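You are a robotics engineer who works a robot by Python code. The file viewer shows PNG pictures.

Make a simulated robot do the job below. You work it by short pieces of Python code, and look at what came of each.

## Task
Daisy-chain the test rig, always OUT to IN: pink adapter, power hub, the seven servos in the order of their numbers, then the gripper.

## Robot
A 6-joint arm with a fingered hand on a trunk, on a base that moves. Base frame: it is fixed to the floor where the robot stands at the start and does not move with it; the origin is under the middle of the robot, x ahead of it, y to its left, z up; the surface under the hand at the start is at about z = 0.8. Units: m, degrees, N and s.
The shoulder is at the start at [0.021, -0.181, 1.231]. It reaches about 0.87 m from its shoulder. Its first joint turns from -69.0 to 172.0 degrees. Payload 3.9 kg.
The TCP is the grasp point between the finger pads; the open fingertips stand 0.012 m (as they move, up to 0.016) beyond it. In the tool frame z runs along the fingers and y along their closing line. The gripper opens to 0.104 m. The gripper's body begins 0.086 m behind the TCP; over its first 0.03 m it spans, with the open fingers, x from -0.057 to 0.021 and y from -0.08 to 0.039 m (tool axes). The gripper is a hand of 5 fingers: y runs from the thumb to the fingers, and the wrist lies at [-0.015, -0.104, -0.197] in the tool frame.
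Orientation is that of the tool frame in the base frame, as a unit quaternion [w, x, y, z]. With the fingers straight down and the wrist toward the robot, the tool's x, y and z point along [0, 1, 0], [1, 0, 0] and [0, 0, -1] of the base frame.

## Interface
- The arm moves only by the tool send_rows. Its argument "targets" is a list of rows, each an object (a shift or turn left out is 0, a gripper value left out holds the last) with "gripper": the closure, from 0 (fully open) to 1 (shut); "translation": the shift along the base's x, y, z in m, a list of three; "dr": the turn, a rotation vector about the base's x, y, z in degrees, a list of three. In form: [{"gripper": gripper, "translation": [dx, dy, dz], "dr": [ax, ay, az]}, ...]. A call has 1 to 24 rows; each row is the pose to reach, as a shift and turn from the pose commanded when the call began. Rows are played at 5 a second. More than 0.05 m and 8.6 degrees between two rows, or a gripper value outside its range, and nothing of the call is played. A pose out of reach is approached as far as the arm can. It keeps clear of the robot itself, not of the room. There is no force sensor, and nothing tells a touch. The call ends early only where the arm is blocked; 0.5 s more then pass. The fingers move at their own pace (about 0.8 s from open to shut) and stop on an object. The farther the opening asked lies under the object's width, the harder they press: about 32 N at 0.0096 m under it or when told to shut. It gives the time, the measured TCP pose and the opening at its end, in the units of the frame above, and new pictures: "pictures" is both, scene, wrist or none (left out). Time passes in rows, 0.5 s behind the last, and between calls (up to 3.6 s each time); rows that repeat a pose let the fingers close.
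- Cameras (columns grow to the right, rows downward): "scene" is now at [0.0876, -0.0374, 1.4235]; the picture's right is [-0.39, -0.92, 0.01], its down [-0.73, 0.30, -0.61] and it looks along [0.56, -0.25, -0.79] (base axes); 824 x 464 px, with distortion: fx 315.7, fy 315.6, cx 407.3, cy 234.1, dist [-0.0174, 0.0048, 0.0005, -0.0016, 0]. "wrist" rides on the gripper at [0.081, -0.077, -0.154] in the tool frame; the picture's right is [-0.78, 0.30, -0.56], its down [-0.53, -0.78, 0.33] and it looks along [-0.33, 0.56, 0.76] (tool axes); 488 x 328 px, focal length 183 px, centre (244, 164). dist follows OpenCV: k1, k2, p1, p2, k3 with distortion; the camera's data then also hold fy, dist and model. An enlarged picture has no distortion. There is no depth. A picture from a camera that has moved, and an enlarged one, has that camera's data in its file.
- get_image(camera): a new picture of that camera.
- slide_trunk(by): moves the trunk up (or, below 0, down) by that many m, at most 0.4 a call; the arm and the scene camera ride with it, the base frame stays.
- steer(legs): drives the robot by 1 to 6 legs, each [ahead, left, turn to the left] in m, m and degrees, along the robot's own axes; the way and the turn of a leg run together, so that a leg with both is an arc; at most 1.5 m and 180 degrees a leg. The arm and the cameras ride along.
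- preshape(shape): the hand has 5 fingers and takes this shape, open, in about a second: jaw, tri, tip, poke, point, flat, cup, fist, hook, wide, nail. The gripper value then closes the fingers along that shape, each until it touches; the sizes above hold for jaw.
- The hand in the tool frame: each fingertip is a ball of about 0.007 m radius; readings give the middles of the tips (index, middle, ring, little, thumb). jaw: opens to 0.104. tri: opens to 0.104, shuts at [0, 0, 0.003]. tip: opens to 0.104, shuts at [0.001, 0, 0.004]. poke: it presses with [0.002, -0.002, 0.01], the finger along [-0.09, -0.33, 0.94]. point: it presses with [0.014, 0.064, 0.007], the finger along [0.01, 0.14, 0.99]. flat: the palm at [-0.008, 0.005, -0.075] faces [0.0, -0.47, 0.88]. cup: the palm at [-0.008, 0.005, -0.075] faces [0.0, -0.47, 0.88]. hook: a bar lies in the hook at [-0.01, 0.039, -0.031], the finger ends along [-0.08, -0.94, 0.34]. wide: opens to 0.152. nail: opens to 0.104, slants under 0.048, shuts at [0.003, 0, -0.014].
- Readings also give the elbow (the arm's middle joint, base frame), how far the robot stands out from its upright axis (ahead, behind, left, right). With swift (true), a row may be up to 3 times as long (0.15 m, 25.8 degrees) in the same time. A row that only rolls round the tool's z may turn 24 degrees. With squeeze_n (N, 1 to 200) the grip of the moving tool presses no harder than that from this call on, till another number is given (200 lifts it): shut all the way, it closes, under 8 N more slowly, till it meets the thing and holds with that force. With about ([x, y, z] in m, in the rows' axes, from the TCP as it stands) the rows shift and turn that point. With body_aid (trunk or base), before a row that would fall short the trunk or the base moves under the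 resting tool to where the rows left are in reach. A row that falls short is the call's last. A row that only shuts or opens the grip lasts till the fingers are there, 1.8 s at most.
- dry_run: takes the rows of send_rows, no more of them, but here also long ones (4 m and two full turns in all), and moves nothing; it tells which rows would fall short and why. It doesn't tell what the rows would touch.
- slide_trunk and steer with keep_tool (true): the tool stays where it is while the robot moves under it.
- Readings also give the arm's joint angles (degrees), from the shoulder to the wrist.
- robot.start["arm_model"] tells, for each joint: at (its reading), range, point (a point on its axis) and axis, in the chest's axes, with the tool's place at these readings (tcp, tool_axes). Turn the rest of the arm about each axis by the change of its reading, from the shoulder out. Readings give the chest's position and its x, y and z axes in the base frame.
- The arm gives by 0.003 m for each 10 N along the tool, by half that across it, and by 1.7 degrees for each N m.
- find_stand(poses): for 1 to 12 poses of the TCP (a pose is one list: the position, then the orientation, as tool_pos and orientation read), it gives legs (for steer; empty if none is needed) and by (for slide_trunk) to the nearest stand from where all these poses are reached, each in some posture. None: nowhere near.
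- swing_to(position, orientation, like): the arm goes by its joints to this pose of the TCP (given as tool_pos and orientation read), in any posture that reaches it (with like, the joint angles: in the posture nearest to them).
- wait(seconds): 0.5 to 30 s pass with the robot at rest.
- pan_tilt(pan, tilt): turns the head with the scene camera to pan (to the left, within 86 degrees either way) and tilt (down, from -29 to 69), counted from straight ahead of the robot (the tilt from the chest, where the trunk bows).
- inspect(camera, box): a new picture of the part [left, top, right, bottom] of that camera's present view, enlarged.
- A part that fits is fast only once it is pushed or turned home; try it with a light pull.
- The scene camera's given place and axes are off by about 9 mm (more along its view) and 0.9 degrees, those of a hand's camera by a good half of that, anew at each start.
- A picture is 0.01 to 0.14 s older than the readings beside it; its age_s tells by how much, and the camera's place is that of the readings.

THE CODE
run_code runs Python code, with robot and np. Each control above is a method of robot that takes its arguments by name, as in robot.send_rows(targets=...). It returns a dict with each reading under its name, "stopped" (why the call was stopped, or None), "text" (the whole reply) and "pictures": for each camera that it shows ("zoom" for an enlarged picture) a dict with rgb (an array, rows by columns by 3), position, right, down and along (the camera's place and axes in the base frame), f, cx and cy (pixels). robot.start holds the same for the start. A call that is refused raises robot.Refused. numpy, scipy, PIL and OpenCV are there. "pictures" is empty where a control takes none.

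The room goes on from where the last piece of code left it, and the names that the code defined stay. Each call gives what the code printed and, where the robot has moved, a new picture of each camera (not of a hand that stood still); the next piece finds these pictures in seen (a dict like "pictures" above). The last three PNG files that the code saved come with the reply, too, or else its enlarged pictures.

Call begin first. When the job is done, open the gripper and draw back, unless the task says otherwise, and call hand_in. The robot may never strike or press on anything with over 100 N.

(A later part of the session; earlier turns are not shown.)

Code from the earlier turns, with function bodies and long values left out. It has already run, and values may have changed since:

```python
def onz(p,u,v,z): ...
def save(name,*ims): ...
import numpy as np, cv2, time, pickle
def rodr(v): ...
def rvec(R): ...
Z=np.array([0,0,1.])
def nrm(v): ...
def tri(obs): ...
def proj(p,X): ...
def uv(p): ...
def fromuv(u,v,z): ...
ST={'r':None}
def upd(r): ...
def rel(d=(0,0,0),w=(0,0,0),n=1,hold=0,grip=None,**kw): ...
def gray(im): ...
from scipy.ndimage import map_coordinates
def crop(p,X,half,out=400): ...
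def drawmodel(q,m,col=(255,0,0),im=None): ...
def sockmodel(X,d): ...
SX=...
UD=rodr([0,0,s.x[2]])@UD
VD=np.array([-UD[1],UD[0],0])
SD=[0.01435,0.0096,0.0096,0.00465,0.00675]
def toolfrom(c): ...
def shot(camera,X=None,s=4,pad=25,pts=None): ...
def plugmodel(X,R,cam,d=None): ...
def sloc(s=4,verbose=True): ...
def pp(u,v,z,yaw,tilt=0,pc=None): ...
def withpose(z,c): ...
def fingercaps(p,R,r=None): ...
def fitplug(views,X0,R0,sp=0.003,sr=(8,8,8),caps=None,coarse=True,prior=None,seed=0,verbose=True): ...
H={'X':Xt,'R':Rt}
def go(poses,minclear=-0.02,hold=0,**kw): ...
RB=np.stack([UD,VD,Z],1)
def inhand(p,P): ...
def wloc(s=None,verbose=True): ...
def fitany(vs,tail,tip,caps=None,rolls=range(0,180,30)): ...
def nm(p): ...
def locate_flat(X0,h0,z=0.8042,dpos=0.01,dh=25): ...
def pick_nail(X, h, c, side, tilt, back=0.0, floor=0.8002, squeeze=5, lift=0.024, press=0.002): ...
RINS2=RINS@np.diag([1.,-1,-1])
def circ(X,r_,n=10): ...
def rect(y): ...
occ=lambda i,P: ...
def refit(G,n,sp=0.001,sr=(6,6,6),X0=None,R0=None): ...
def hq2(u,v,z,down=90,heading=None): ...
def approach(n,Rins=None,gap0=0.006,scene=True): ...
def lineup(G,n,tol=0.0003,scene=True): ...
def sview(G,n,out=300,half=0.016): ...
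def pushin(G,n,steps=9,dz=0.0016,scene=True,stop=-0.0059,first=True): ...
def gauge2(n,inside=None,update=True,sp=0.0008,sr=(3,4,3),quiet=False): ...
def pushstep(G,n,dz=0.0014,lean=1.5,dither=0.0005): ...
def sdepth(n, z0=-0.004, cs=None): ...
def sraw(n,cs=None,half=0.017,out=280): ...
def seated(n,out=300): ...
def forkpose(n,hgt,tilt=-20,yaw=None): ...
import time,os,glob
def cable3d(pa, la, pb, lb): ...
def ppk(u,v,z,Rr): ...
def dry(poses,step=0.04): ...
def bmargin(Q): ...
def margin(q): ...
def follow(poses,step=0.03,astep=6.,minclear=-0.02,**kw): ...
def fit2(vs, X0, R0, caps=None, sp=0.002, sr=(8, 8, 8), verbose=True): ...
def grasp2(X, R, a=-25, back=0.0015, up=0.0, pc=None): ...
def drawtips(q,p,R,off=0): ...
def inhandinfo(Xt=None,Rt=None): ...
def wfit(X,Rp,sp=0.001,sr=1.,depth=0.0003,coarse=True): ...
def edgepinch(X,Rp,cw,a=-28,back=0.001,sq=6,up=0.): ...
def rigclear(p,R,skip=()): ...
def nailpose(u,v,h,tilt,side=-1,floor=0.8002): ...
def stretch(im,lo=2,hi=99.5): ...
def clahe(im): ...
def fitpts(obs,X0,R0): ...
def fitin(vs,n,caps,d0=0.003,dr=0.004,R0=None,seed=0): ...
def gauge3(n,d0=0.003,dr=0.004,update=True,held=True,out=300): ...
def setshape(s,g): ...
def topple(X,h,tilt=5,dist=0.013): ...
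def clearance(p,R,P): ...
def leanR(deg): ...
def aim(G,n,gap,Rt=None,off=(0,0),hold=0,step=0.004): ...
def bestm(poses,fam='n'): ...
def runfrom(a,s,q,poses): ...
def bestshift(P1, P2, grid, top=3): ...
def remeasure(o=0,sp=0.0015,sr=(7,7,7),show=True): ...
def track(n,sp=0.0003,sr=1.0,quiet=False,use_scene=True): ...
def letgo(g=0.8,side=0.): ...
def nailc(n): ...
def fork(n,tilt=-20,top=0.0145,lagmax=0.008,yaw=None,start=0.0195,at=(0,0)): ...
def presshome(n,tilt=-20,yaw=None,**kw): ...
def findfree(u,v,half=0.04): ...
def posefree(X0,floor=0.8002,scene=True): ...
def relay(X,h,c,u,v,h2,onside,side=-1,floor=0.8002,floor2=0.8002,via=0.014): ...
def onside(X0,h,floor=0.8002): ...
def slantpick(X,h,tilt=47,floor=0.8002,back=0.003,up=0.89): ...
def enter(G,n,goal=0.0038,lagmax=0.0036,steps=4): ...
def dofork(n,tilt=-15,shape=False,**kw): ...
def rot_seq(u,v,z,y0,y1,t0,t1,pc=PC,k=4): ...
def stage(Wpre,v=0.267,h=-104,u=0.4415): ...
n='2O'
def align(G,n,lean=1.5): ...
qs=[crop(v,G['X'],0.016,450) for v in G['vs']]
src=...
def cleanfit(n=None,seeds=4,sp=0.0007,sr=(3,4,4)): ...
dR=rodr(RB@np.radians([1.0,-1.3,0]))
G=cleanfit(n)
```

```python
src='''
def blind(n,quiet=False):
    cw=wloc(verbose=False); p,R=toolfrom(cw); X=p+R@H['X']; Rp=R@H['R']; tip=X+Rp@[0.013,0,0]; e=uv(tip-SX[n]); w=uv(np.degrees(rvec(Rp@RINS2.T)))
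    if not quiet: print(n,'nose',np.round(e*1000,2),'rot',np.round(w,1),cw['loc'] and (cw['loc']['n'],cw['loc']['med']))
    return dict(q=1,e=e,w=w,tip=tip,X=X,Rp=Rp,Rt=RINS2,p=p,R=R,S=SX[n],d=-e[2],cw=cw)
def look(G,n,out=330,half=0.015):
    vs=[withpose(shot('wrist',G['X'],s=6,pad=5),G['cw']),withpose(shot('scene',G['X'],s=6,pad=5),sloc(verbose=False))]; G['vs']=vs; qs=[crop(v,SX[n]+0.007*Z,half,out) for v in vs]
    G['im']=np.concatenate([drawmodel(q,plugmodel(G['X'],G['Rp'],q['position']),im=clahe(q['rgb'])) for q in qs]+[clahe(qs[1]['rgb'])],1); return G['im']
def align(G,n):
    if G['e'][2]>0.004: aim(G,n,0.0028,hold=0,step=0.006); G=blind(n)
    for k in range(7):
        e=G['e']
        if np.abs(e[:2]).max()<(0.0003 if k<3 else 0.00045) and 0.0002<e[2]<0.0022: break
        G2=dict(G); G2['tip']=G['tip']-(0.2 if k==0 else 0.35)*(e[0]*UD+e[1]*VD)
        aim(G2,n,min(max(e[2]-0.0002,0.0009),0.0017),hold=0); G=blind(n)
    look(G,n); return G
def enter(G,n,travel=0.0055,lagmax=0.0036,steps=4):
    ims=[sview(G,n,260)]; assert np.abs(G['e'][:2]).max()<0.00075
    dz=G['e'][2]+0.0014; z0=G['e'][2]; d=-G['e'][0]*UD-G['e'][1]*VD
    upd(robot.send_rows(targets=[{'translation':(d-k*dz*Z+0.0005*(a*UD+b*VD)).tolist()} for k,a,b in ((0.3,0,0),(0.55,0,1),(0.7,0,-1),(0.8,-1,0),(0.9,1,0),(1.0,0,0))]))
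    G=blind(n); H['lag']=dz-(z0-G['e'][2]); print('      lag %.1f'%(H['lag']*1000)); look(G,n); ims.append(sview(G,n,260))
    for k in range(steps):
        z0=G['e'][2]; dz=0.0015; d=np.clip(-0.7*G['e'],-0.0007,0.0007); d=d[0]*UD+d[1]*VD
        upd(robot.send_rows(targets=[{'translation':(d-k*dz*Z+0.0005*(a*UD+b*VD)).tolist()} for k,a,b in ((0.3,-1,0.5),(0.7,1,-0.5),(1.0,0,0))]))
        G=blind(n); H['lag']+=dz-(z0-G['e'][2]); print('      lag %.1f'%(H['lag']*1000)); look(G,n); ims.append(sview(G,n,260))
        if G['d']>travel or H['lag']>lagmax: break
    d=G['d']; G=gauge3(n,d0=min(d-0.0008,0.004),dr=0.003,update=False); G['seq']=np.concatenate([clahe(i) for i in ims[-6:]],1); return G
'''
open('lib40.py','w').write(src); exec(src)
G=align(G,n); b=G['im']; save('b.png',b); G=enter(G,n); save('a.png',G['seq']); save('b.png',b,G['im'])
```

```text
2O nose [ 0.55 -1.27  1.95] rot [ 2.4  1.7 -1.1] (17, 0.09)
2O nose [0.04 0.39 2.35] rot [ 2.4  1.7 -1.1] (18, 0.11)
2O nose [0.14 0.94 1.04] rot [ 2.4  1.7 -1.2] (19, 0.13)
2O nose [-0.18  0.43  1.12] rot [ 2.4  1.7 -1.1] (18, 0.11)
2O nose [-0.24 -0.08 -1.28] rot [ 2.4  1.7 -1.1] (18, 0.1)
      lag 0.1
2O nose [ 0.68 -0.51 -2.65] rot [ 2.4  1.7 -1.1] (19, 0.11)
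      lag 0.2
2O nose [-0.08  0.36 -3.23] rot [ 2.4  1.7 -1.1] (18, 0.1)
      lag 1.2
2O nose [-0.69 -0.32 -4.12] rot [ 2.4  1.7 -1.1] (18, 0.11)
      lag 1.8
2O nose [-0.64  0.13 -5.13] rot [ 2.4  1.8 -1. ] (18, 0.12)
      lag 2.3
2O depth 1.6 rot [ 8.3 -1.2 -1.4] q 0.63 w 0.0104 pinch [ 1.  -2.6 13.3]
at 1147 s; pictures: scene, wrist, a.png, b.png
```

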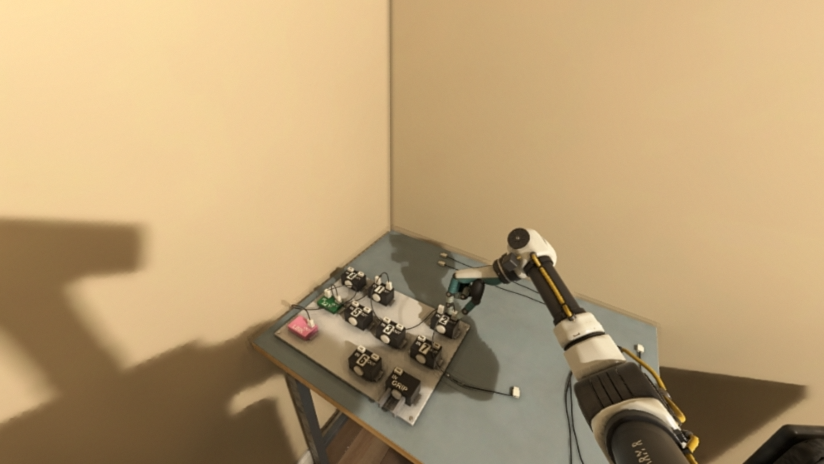

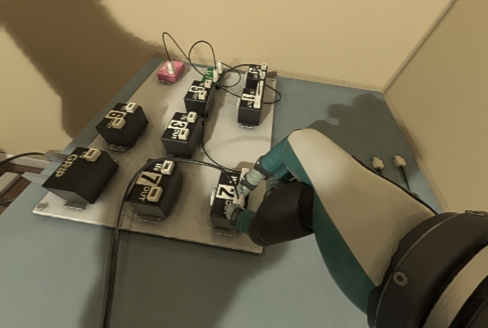

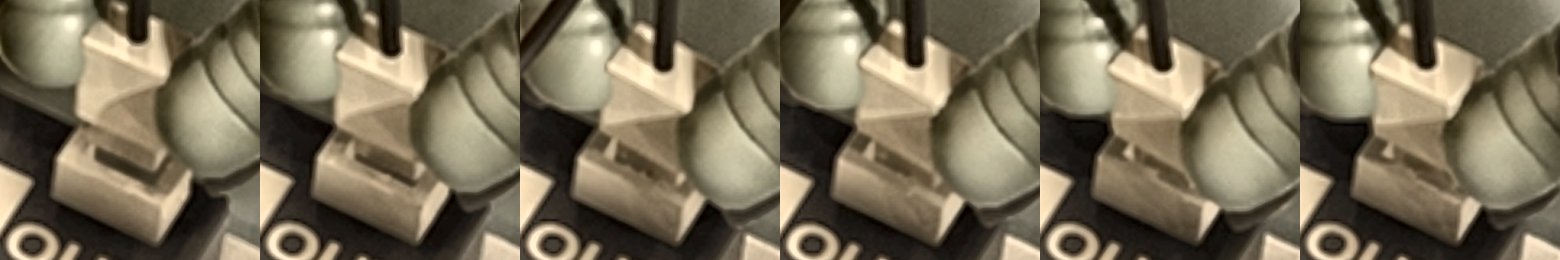

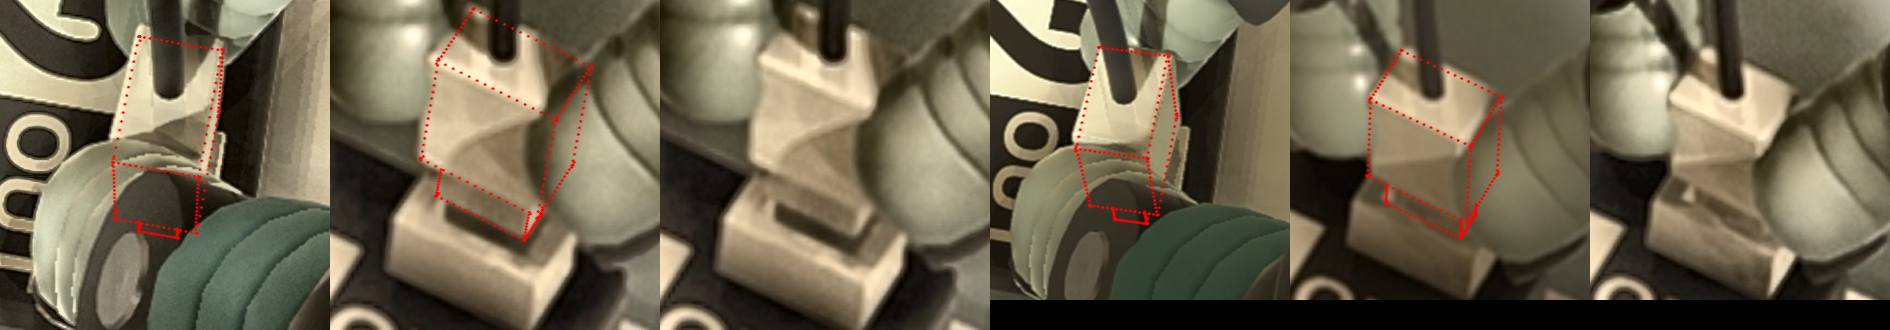

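```python
def zoomsock(n,out=400,half=0.011):
    q=crop(withpose(shot('scene',SX[n],s=6,pad=5),sloc(verbose=False)),SX[n]+0.003*Z,half,out); return drawmodel(q,(sockmodel(SX[n],SD)[0][12:],[],SX[n],RB),(0,120,255),clahe(q['rgb']))
ims=[zoomsock(n)]
for d in (0.002*VD+0.0005*UD,0.0018*VD+0.0003*UD-0.0005*Z):
    rel(d,n=2,hold=0); G=gauge3(n,d0=0.0022,dr=0.003,update=False); ims.append(zoomsock(n))
save('a.png',*ims); save('b.png',G['im'])
```

```text
2O depth 1.2 rot [ 2.3 -0.9 -5.3] q 0.56 w 0.0099 pinch [ 2.1 -0.4 12.7]
2O depth 0.5 rot [-3.   1.  -0.3] q 0.63 w 0.0086 pinch [ 2.7  0.5 12.8]
at 1148 s; pictures: scene, wrist, a.png, b.png
```

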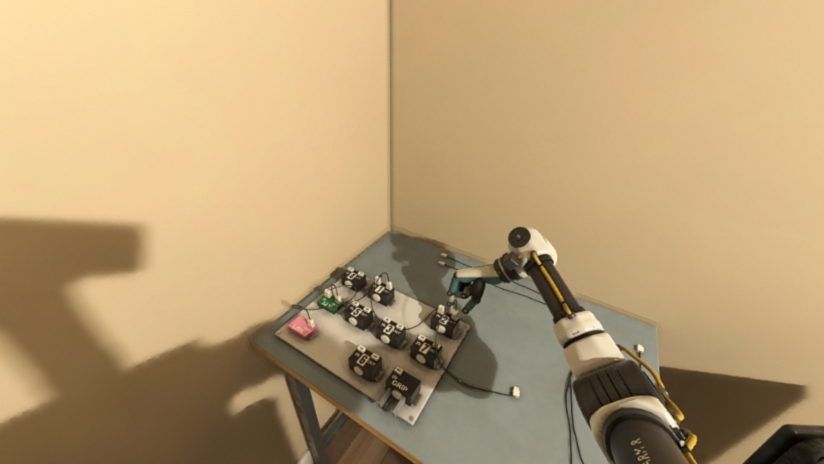

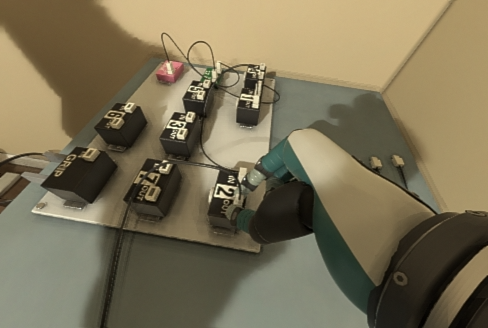

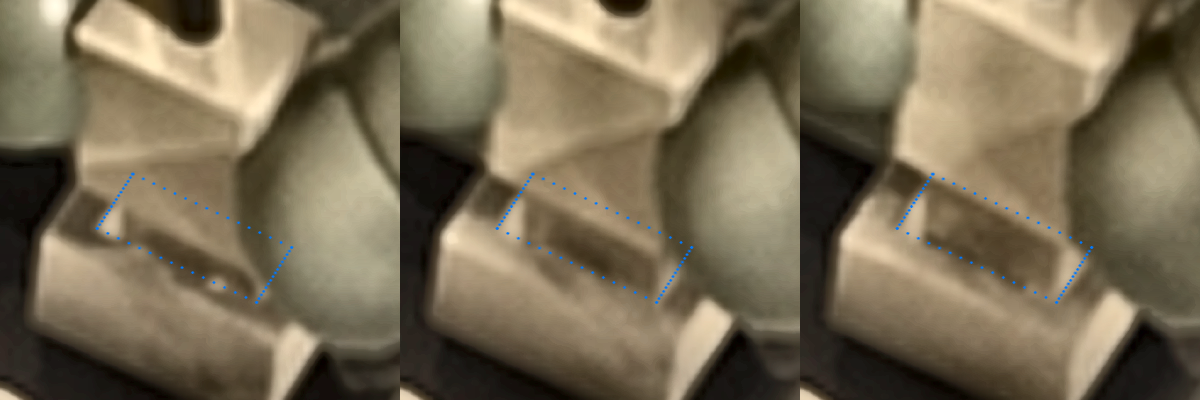

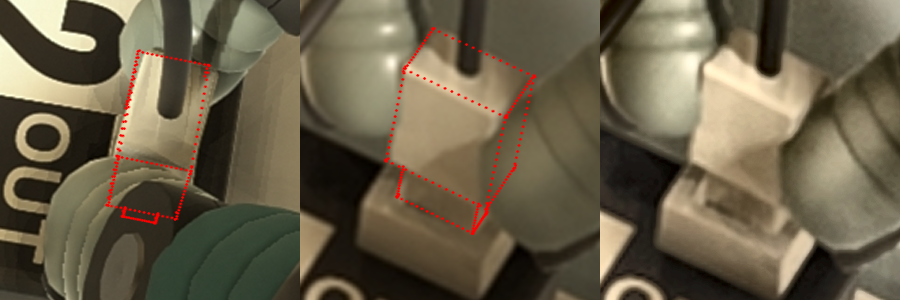

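```python
rel(0.0065*Z-0.0015*VD-0.0006*UD,n=3,hold=1); G=blind(n); a=look(G,n,400); save('a.png',a,zoomsock(n))
```

```text
2O nose [ 0.03  1.89 -1.98] rot [ 2.2  1.7 -1.1] (18, 0.12)
at 1149 s; pictures: scene, wrist, a.png
```

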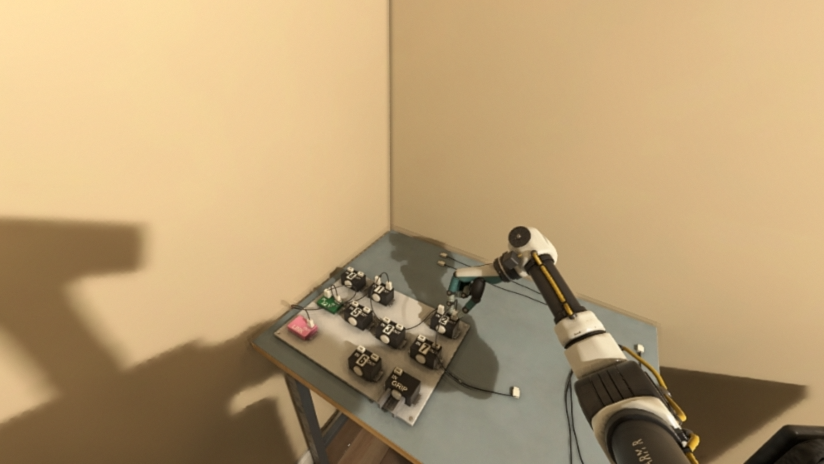

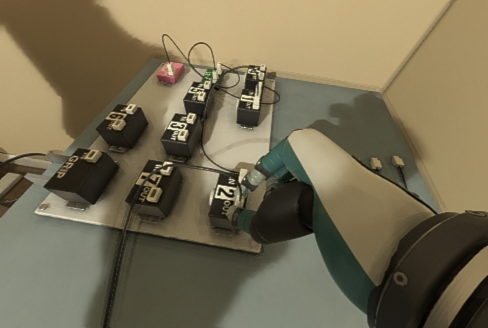

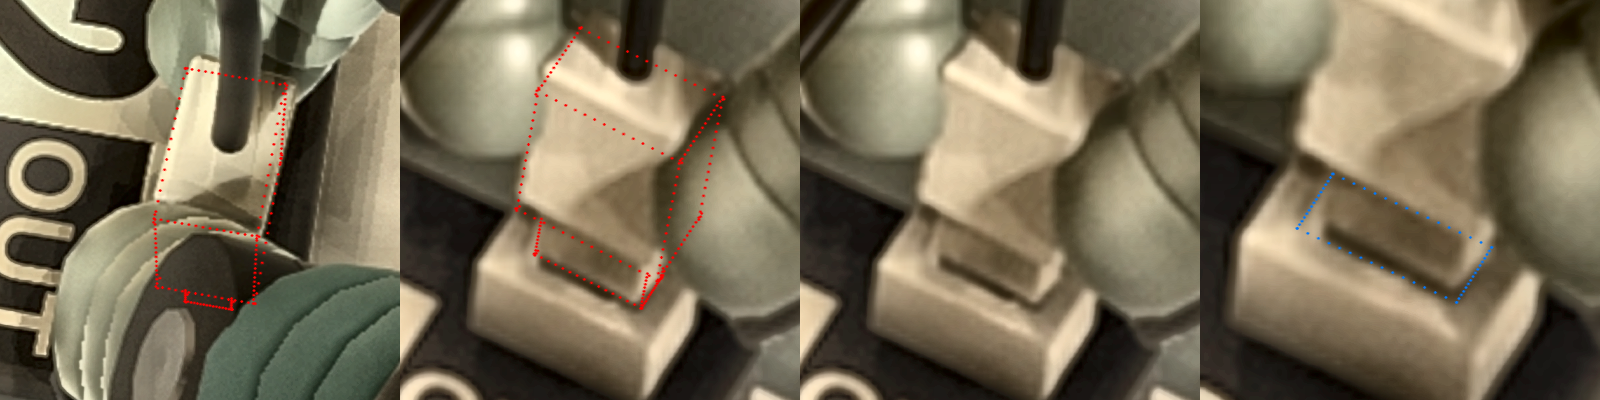

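```python
H['X']=H['X']-0.0018*H['R'][:,0]+G['R'].T@(-0.0008*VD); H['R']=G['R'].T@leanR(-1.5)
G=gauge2(n,inside=False,sp=0.0005,sr=(2,2,2)); inhandinfo(); save('a.png',G['im'])
```

```text
2O nose [ 0.09  0.79 -0.33] rot [-1.3  0.9 -5. ] loc [18, 27] q 0.85 w 0.0080
in tool [-1.2 -0.1  5.3] a -30.4 yaw -0.5 roll 3.1 | tips in plug frame [-2.5  8.9 -0.4] [ -2.4 -13.5  -1.1] w 0.008
at 1149 s; pictures: a.png
```

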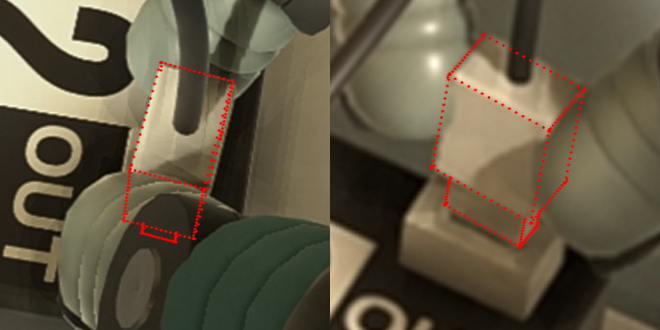

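```python
rel(0.003*Z,n=1); G['tip']=G['tip']+0.003*Z; G['p']=G['p']+0.003*Z
aim(G,n,0.009,leanR(0.5),hold=1); G=cleanfit(n,sp=0.0005); save('a.png',G['im'])
```

```text
0.63 [ 0.11  1.3  11.07] [2.8 1.  2. ] {'n': 78, 'vis': 95, 'inl': 65, 'med': 0.19}
  0.61 [-0.22  2.72  9.7 ] [ 2.6 -1.1  5.5] {'n': 74, 'vis': 83, 'inl': 57, 'med': 0.25}
  0.61 [-0.42  2.78  9.4 ] [2.4 9.1 5.9] {'n': 74, 'vis': 90, 'inl': 62, 'med': 0.27}
  0.60 [-0.34  2.67  9.34] [2.2 3.8 5.2] {'n': 65, 'vis': 71, 'inl': 48, 'med': 0.24}
in tool [-0.6 -0.2  4.2] a -32.5 yaw 0.7 roll 5.0 | tips in plug frame [-1.2  9.  -0.1] [ -1.  -12.7   0.2] w 0.009
at 1151 s; pictures: scene, wrist, a.png
```

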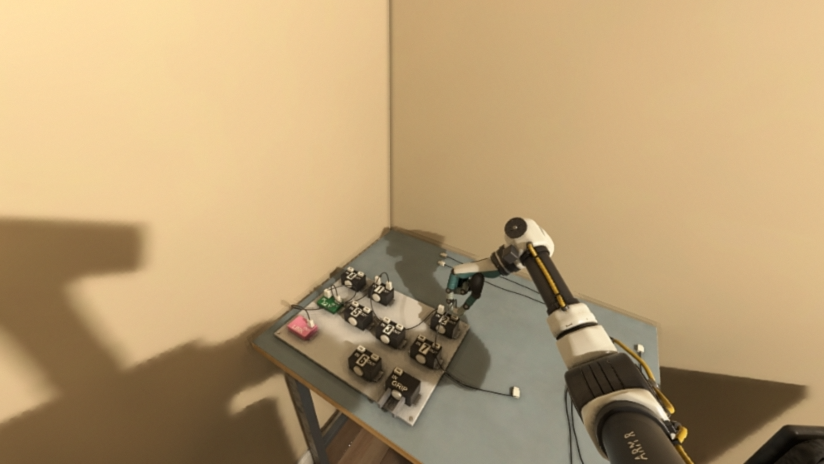

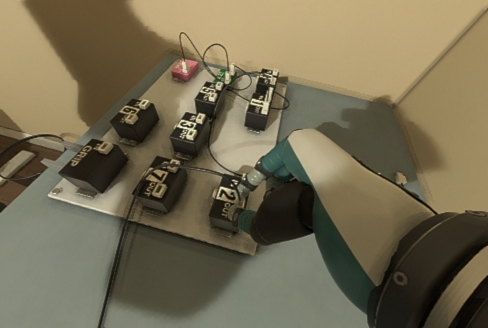

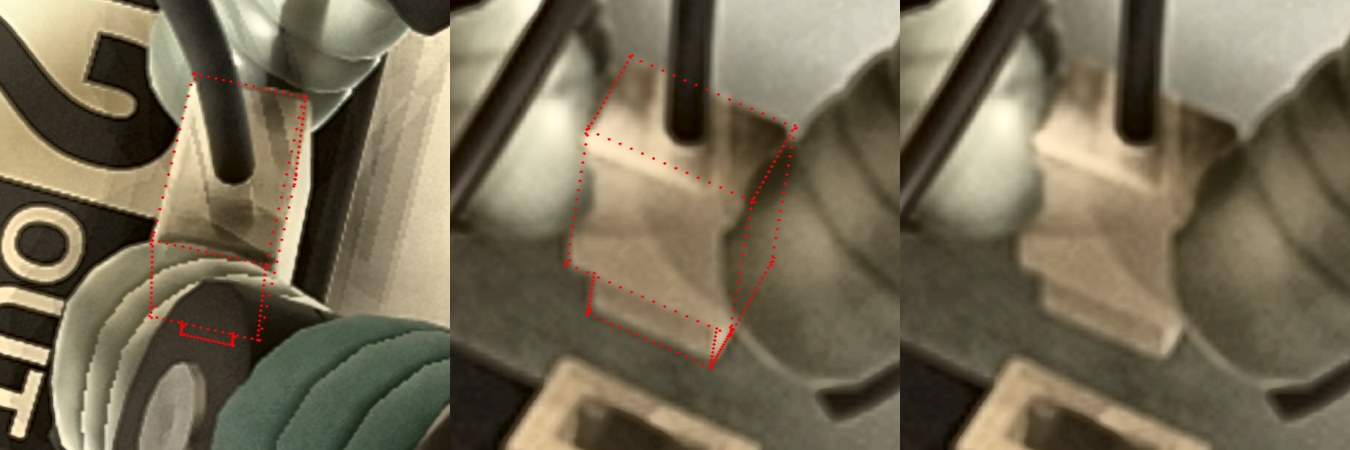

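```python
def setest(G,n,e,w):
    Rp=rodr(RB@np.radians(w))@RINS2; tip=SX[n]+RB@(np.array(e)*1e-3); X=tip-Rp@[0.013,0,0]; G.update(Rp=Rp,tip=tip,X=X,e=np.array(e)*1e-3,w=np.array(w,float)); H['X'],H['R']=G['R'].T@(X-G['p']),G['R'].T@Rp
    qs=[crop(v,X+0.003*Rp[:,0],0.015,450) for v in G['vs']]; return np.concatenate([drawmodel(q,plugmodel(X,Rp,q['position']),im=clahe(q['rgb'])) for q in qs],1)
a=setest(G,n,(-0.2,2.4,9.7),(6,0,2.5))
aim(G,n,0.008,leanR(0.5),hold=1); G=cleanfit(n,sp=0.0004,sr=(2,2,2)); save('a.png',a); save('b.png',G['im'])
```

```text
0.75 [-0.15 -0.13  8.05] [ 0.7 -2.3 -1.4] {'n': 85, 'vis': 94, 'inl': 76, 'med': 0.18}
  0.75 [-0.15 -0.13  8.05] [ 0.7 -2.3 -1.4] {'n': 85, 'vis': 94, 'inl': 76, 'med': 0.18}
  0.75 [-0.16 -0.13  8.05] [ 0.7 -2.3 -1.4] {'n': 85, 'vis': 94, 'inl': 76, 'med': 0.18}
  0.71 [-0.2  -0.07  8.01] [ 0.9 -1.4 -0.6] {'n': 78, 'vis': 93, 'inl': 71, 'med': 0.17}
in tool [-1.5  0.4  4.8] a -36.3 yaw -2.3 roll 4.1 | tips in plug frame [-2.6  8.3 -0.5] [ -1.7 -14.   -0.7] w 0.009
at 1151 s; pictures: scene, wrist, a.png, b.png
```

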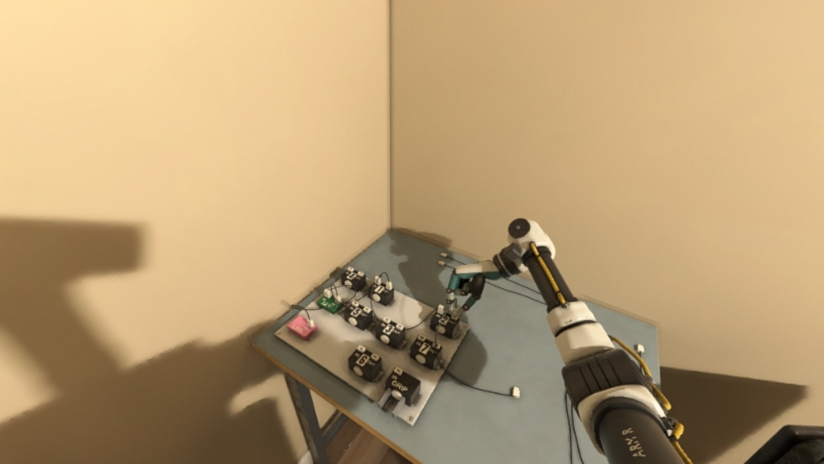

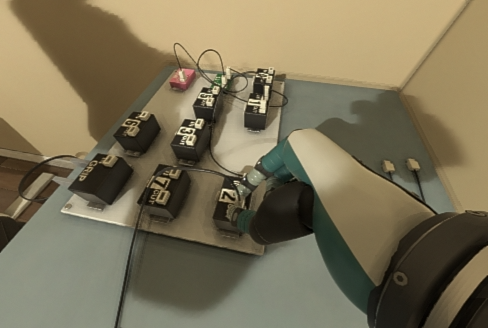

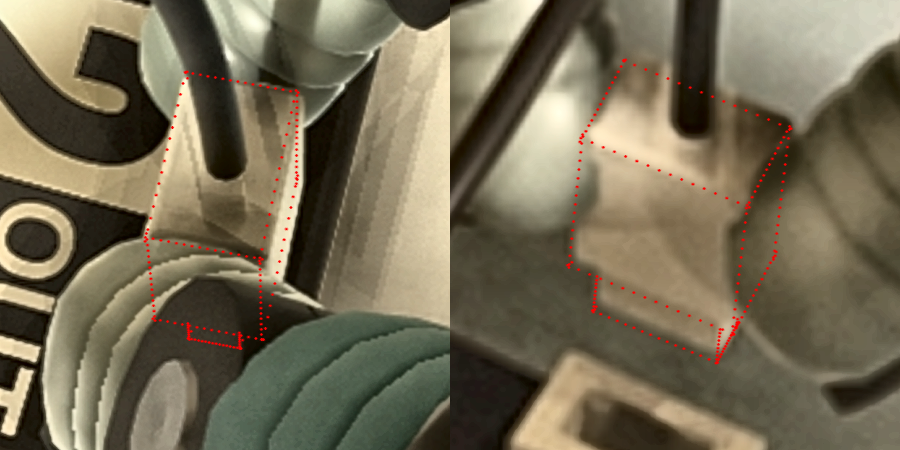

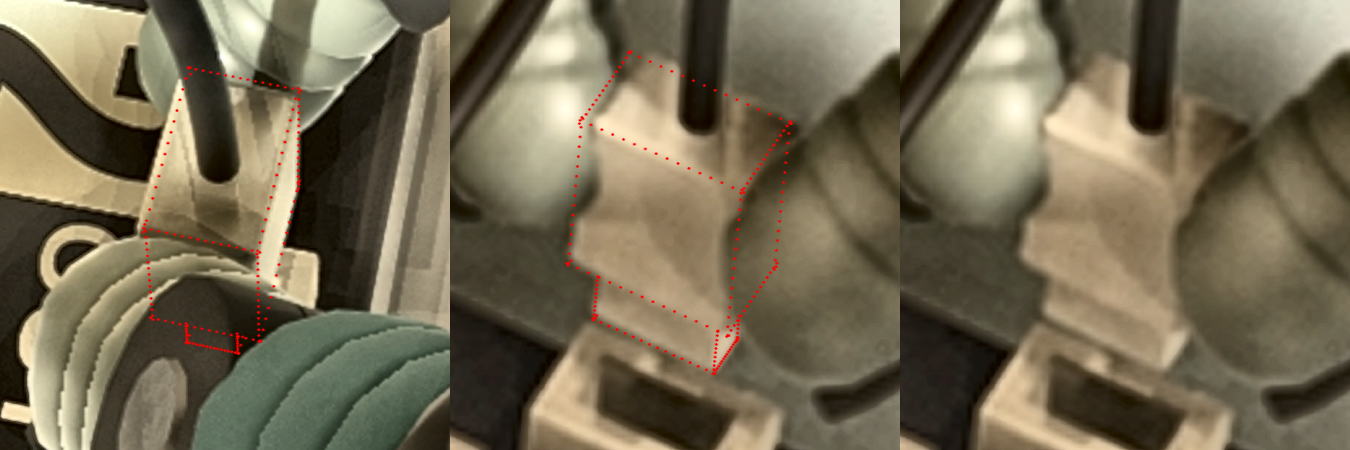

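```python
G=align(G,n); G=enter(G,n,steps=1); save('a.png',G['seq']); ims=[G['im']]
if G['d']>0.001 and np.abs(G['w']).max()<6:
    rel(grip=1.0,hold=1,squeeze_n=11)
    for k in range(2):
        B=blind(n); z0=B['e'][2]; d=np.clip(-0.7*B['e'],-0.0007,0.0007); d=d[0]*UD+d[1]*VD
        upd(robot.send_rows(targets=[{'translation':(d-k_*0.002*Z+0.0009*(a*UD+b*VD)).tolist()} for k_,a,b in ((0.25,0,1),(0.5,0,-1),(0.75,1,0),(1,-1,0),(1.0,0,0))]))
        B=blind(n); H['lag']+=0.002-(z0-B['e'][2]); print('lag',H['lag']); G=gauge3(n,d0=0.003,dr=0.003,update=False); ims.append(G['im'])
        if G['d']>0.0036 or np.abs(G['w']).max()>7: break
save('b.png',np.concatenate(ims,0))
```

```text
2O nose [0.11 1.03 3.07] rot [ 0.7 -2.3 -1.6] (14, 0.16)
2O nose [ 0.3  -0.68  1.83] rot [ 0.7 -2.3 -1.6] (15, 0.15)
2O nose [ 0.31 -0.48  1.99] rot [ 0.7 -2.3 -1.6] (14, 0.12)
2O nose [0.39 0.35 0.96] rot [ 0.7 -2.3 -1.7] (16, 0.15)
2O nose [-0.53  0.15 -0.52] rot [ 0.7 -2.3 -1.6] (16, 0.17)
      lag 0.9
2O nose [ 0.05 -0.5  -2.  ] rot [ 0.7 -2.3 -1.6] (17, 0.16)
      lag 0.9
2O depth 2.1 rot [-2.4  0.1  4.5] q 0.56 w 0.0089 pinch [ 0.2 -1.4 13.9]
2O nose [ 0.38 -0.55 -2.16] rot [ 0.7 -2.3 -1.7] (18, 0.19)
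2O nose [ 0.34 -0.21 -3.49] rot [ 0.7 -2.3 -1.7] (18, 0.17)
lag 0.0015732491553520482
2O depth 1.9 rot [ 6.9 -0.4 -1.4] q 0.66 w 0.0077 pinch [ 1.3 -1.4 13. ]
2O nose [ 0.34 -0.21 -3.48] rot [ 0.7 -2.3 -1.7] (18, 0.17)
2O nose [-0.31  0.18 -4.92] rot [ 0.7 -2.3 -1.6] (18, 0.19)
lag 0.0021354232139366544
2O depth 3.5 rot [-0.1 -3.6 -0.4] q 0.48 w 0.0078 pinch [ 0.7 -1.  11.5]
at 1159 s; pictures: scene, wrist, a.png, b.png
```

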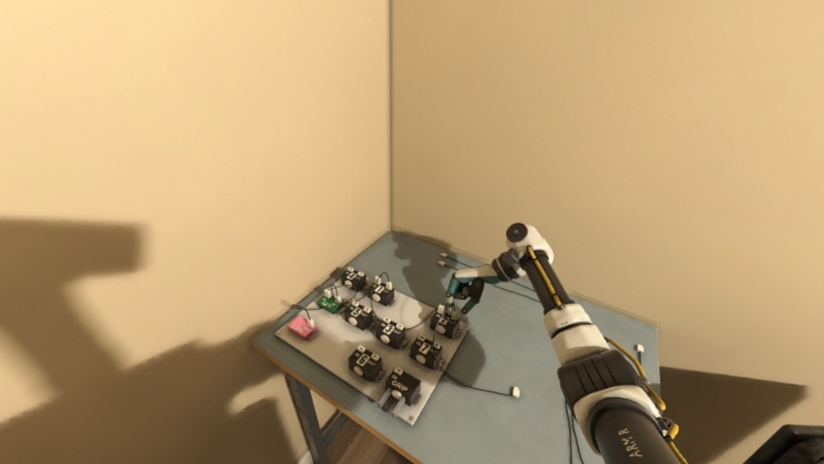

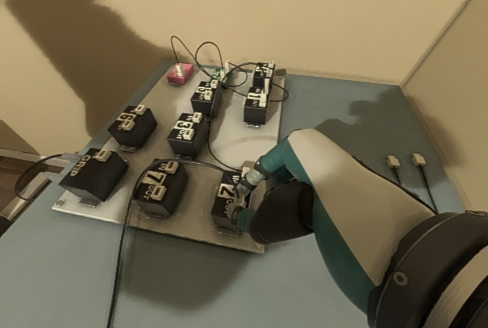

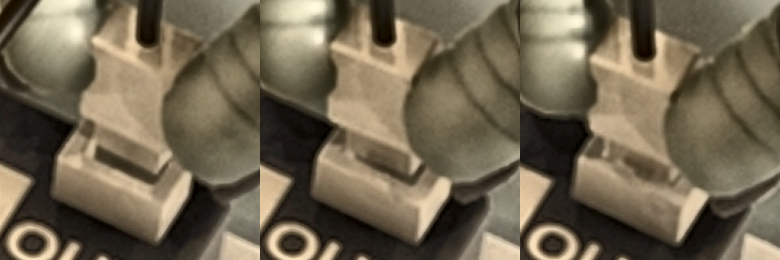

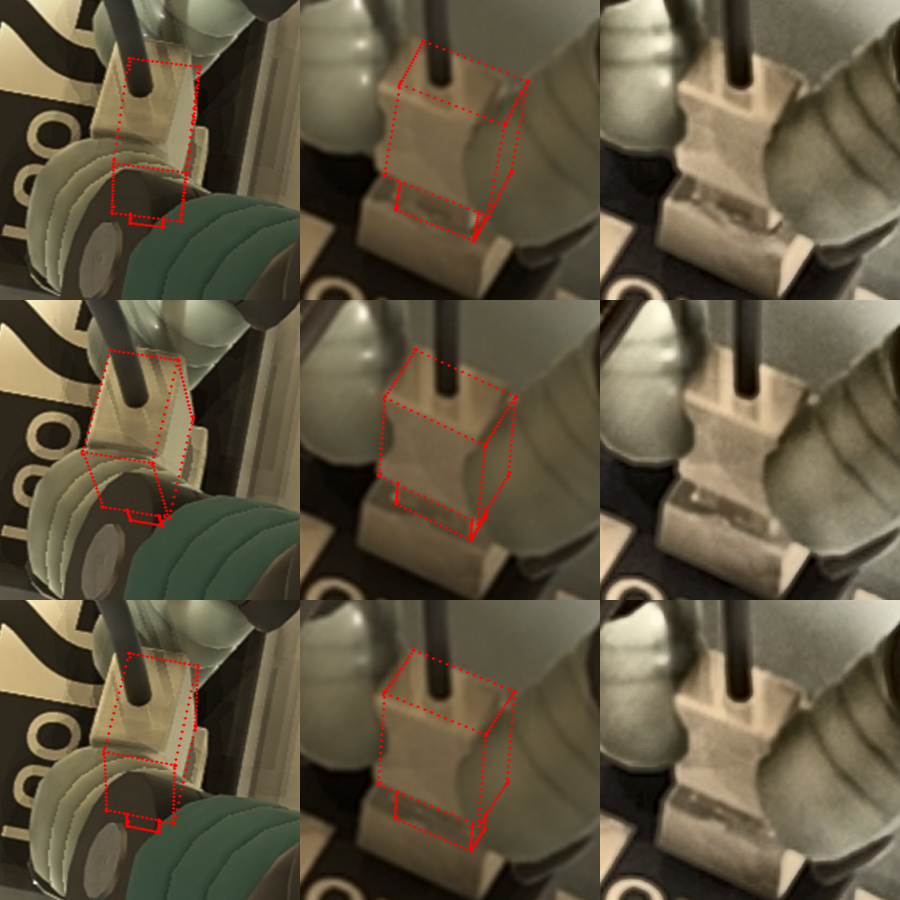

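```python
src='''
def rootpx(q,X,axis):
    # the dark cable's end on the plug's top, in crop q; X a guess of the root
    k=q['f']/((X-q['position'])@q['along']); r=0.00135*k; g=cv2.GaussianBlur(np.log(gray(q['rgb'])+8),(0,0),0.15*r); c=proj(q,X); d=proj(q,X+0.001*axis)-c; a0=np.arctan2(d[1],d[0])
    cs=abs(axis@nrm(q['position']-X)); best=(-9,)
    xs=np.arange(-0.0035*k,0.0035*k,0.00008*k); C=c+np.stack(np.meshgrid(xs,xs),-1).reshape(-1,2)
    for a in a0+np.radians(np.arange(-36,37,9)):
        t=np.array([np.cos(a),np.sin(a)]); s=np.array([-t[1],t[0]]); th=np.radians(np.arange(-90,91,18))
        O=np.r_[np.sin(th)[:,None]*s*r-np.cos(th)[:,None]*t*r*cs,[s*r*u+t*r*v for u in(-1,1) for v in(0.6,1.2)]]; N=np.r_[np.sin(th)[:,None]*s*cs-np.cos(th)[:,None]*t,[s*u for u in(-1,1) for v in(0,0)]]; N=N/np.linalg.norm(N,axis=1)[:,None]*0.3*r
        f=lambda P:map_coordinates(g,[P[...,1],P[...,0]],order=1,mode='nearest'); D=f(C[:,None]+O+N)-f(C[:,None]+O-N); sc=np.minimum(D,0.8).mean(1)+0.5*np.sort(D,1)[:,:4].mean(1); i=sc.argmax()
        if sc[i]>best[0]: best=(sc[i],C[i])
    return best[1],best[0]
def root(vs,X,axis=Z):
    qs=[crop(v,X,0.008,240) for v in vs]; px=[rootpx(q,X,axis) for q in qs]; T,res=tri([(q,*p_[0]) for q,p_ in zip(qs,px)]); ims=[]
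    for q,p_ in zip(qs,px): im=q['rgb'].copy(); cv2.circle(im,tuple(int(x) for x in p_[0]),2,(255,0,0),-1); ims.append(im)
    return T,res,[round(float(p_[1]),2) for p_ in px],np.concatenate(ims,1)
'''
open('lib41.py','w').write(src); exec(src)
T,res,sc,im=root(G['vs'],SX[n]+0.017*Z); print(uv(T-SX[n])*1000,res*1000,sc); save('a.png',im)
```

```text
[-1.6732 -1.4796 17.5892] [0.0316 0.0316] [1.3, 1.3]
at 1159 s; pictures: a.png
```

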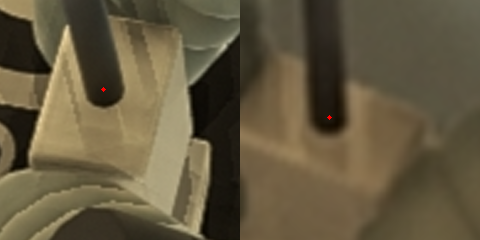

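```python
src='''
def rootnow(n,guess=None):
    X=SX[n]+0.017*Z if guess is None else guess; cw=wloc(verbose=False); vs=[withpose(shot('wrist',X,s=6,pad=5),cw),withpose(shot('scene',X,s=6,pad=5),sloc(verbose=False))]
    T,res,sc,im=root(vs,X); e=uv(T-SX[n]); p,R=toolfrom(cw); f=np.array(ST['r']['fingertips']); pc=uv(p+R@(f[0]+f[4])/2-SX[n]); d=0.020-np.linalg.norm(e)
    print('root',np.round(e*1000,1),'depth %.1f res %.2f'%(d*1000,res[0]*1000),sc,'pinch',np.round(pc*1000,1),ST['r']['grip_width'])
    return dict(T=T,e=e,d=d,res=res[0],sc=sc,vs=vs,p=p,R=R,pc=pc,im=im)
def drivein(n,K,steps=3,goal=0.0036,lagmax=0.005,dz=0.0013):
    ims=[]
    for k in range(steps):
        d=np.clip(-0.65*K['e'],-0.0012,0.0012); z0=K['pc'][2]; rel(d[0]*UD+d[1]*VD-dz*Z,n=2); K=rootnow(n,K['T']*0.5+0.5*(SX[n]+(K['e'][2]-0.001)*Z)); H['lag']+=dz-(z0-K['pc'][2]); print('     lag %.1f'%(H['lag']*1000))
        ims.append(clahe(crop(K['vs'][1],SX[n]+0.006*Z,0.016,260)['rgb']))
        if K['d']>goal or H['lag']>lagmax or K['res']>0.0005 or K['pc'][2]<0.0092: break
    K['seq']=np.concatenate(ims,1); return K
'''
open('lib42.py','w').write(src); exec(src)
K=rootnow(n); K=drivein(n,K); save('a.png',K['seq'],K['im'])
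```

```text
root [-1.7 -1.5 17.7] depth 2.2 res 0.00 [1.29, 1.3] pinch [ 0.7 -1.  11.5] 0.0078
root [-1.2 -0.4 16.9] depth 3.0 res 0.07 [1.26, 1.31] pinch [ 1.2 -0.2 10.9] 0.0079
     lag 2.8
root [-0.9 -0.4 16.7] depth 3.2 res 0.17 [1.23, 1.31] pinch [ 1.6 -0.1 10.3] 0.0079
     lag 3.5
root [-0.3  0.3 14.4] depth 5.6 res 0.03 [1.21, 1.3] pinch [2.2 0.2 8.3] 0.0079
     lag 2.8
at 1161 s; pictures: scene, wrist, a.png
```

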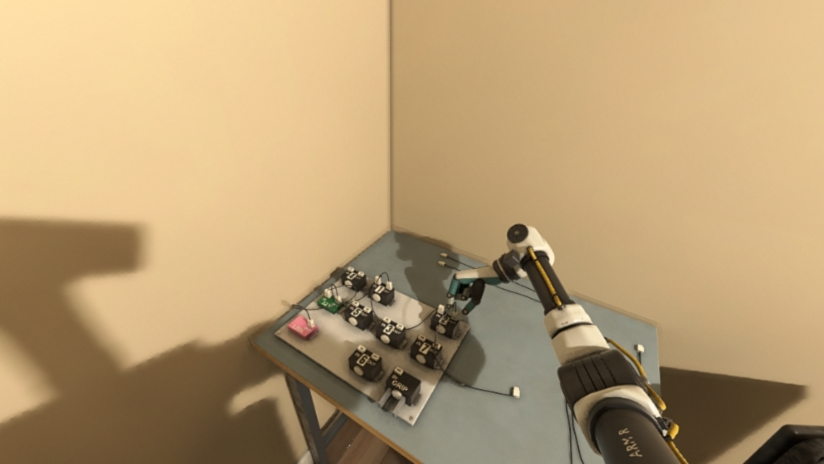

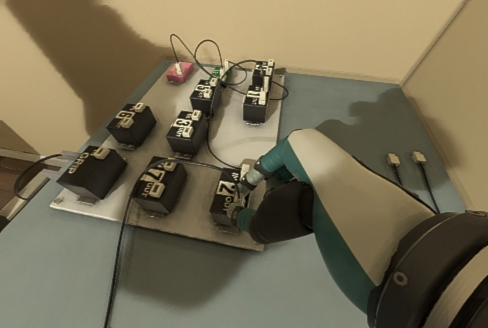

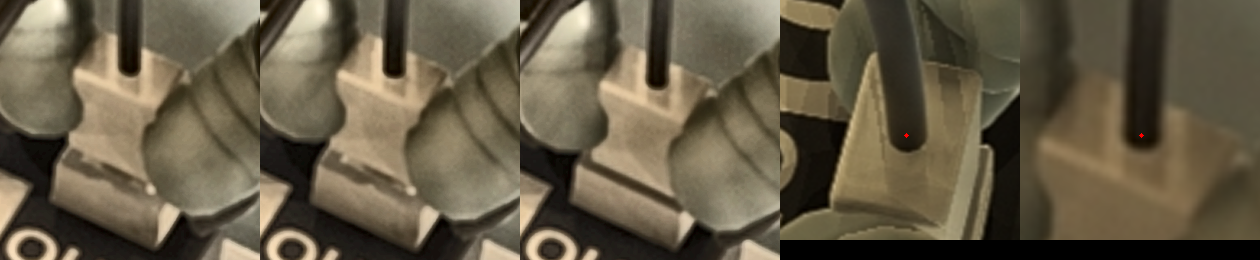

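```python
letgo(0.83,0.0005); K=rootnow(n,SX[n]+0.0145*Z)
a=dofork(n,shape=True,start=0.017); K=rootnow(n,SX[n]+0.0145*Z); save('b.png',a,K['im']); print(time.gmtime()[3:6])
```

```text
root [-0.2  0.2 14.3] depth 5.7 res 0.07 [1.22, 1.3] pinch [ 3.2 15.3 36. ] 0.0172
route [('move', 0, 5, 23)] end q [28, 43, 0, 82, 73, -84, -28] (0.018, 'index-2I')
fork [-1.1  1.6 17.3] 0.0027
    [ 0.4  0.2 15.6] lag 0.3 0.0026
    [ 0.3  0.4 15. ] lag 1.7 0.003
    [ 0.4  0.8 14.8] lag 3.5 0.0047
    [ 1.5  0.4 14.7] lag 5.5 0.0039
    [ 1.3  0.4 14.5] lag 7.2 0.0038
    [ 0.8  0.9 14.3] lag 9.1 0.0036
2O depth 6.0 rot [-3.7 -0.7  0.2] q 0.84 w 0.0233 pinch [-1.2 23.5 52.2]
root [ 0.   0.5 14. ] depth 6.0 res 0.08 [1.12, 1.26] pinch [-1.2 23.5 52.2] 0.0233
(4, 46, 58)
at 1183 s; pictures: scene, wrist, b.png
```

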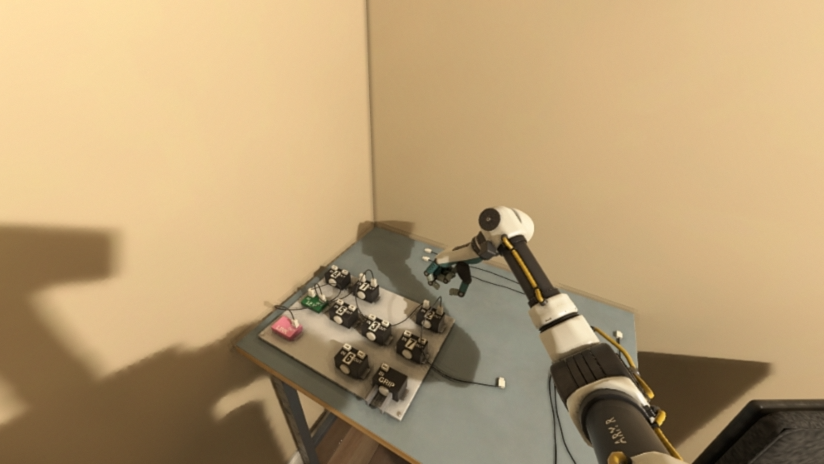

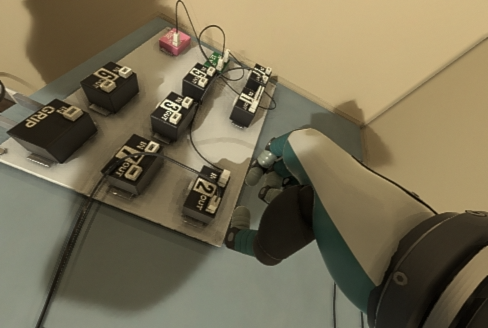

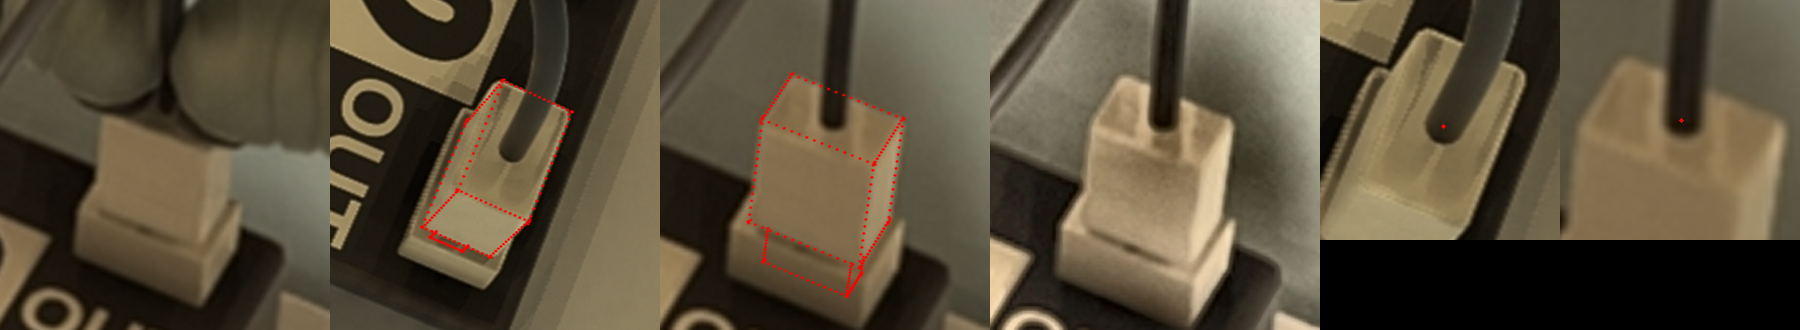

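```python
cs=sloc(verbose=False); X0=onz(cs if 'dist' not in cs else cs,*proj(cs,fromuv(0.17,0.5,0.804)),0.804) if False else None
go([pp(0.02,0.54,0.96,169,-5),pp(0.17,0.52,0.90,169,5)],m0=14,hold=2)
X0,im=findfree(0.16,0.5,0.06); print(None if X0 is None else uv(X0)); save('a.png',im)
```

```text
route [('move', 0, 2, 25), ('shift', (0.24, -0.12, 40.0, 0.01)), ('move', 2, 9, 29)] end q [8, 57, 0, 96, 76, -66, -38] (0.081, 'index-2O')
stand (0.243, -0.121, 40.1) 0.006 tool moved mm [-1.1 -0.9  0.1] J [51.4, 26.8, 0.0, 60.7, 51.8, -92.4, -42.7]
[0.1576 0.4487 0.805 ]
at 1190 s; pictures: scene, wrist, a.png
```

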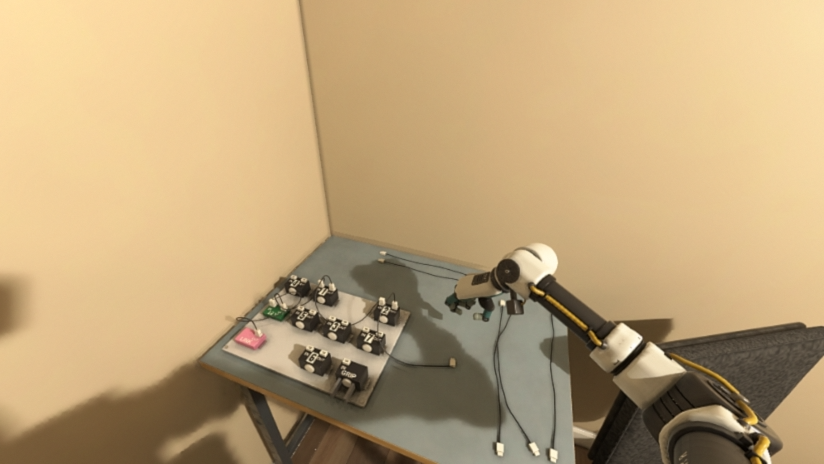

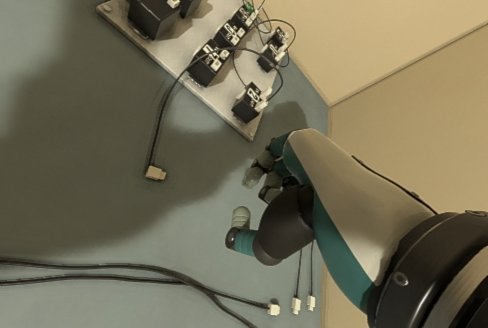

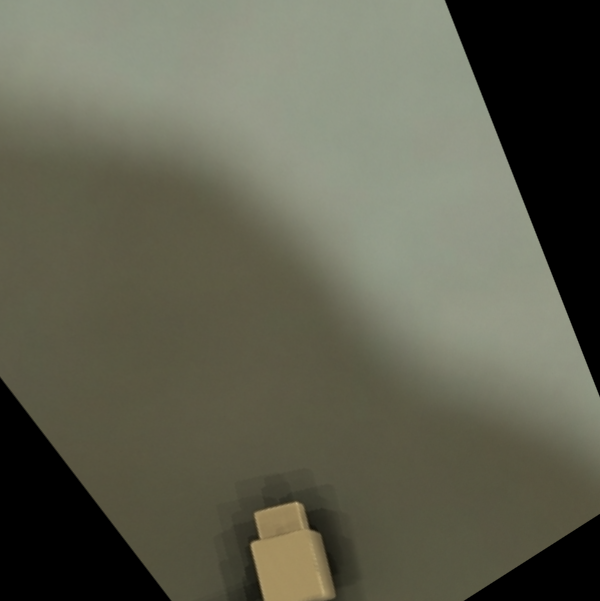

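```python
X,h,im,c=locate_flat(fromuv(0.158,0.446,0.8042),0); a=slantpick(X,h); save('a.png',im,a); n='3I'
def setH(a,X): H['X']=np.array(X); H['R']=rodr([0,np.radians(a),0])@np.array([[0,0,-1.],[0,1,0],[1,0,0]])
setH(-45,[0.0045,-0.001,-0.0078])
```

```text
plug [158.1 446.2 804.2] heading 3.0 {'n': 85, 'vis': 99, 'inl': 72, 'med': 0.32}
(0.0139, 'thumb-table')
route [('move', 0, 9, 23)] end q [-19, 38, 0, 111, 28, -29, -52] (0.014, 'thumb-table')
plug [158.2 446.  804.2] heading 3.7 {'n': 74, 'vis': 90, 'inl': 67, 'med': 0.25}
down: read-target [ 0.7 -0.5 -0.4]
width [0.0081] 0.0059 [0.0035, 0.0069, -0.0129] [0.0029, -0.0165, -0.0153]
at 1197 s; pictures: scene, wrist, a.png
```

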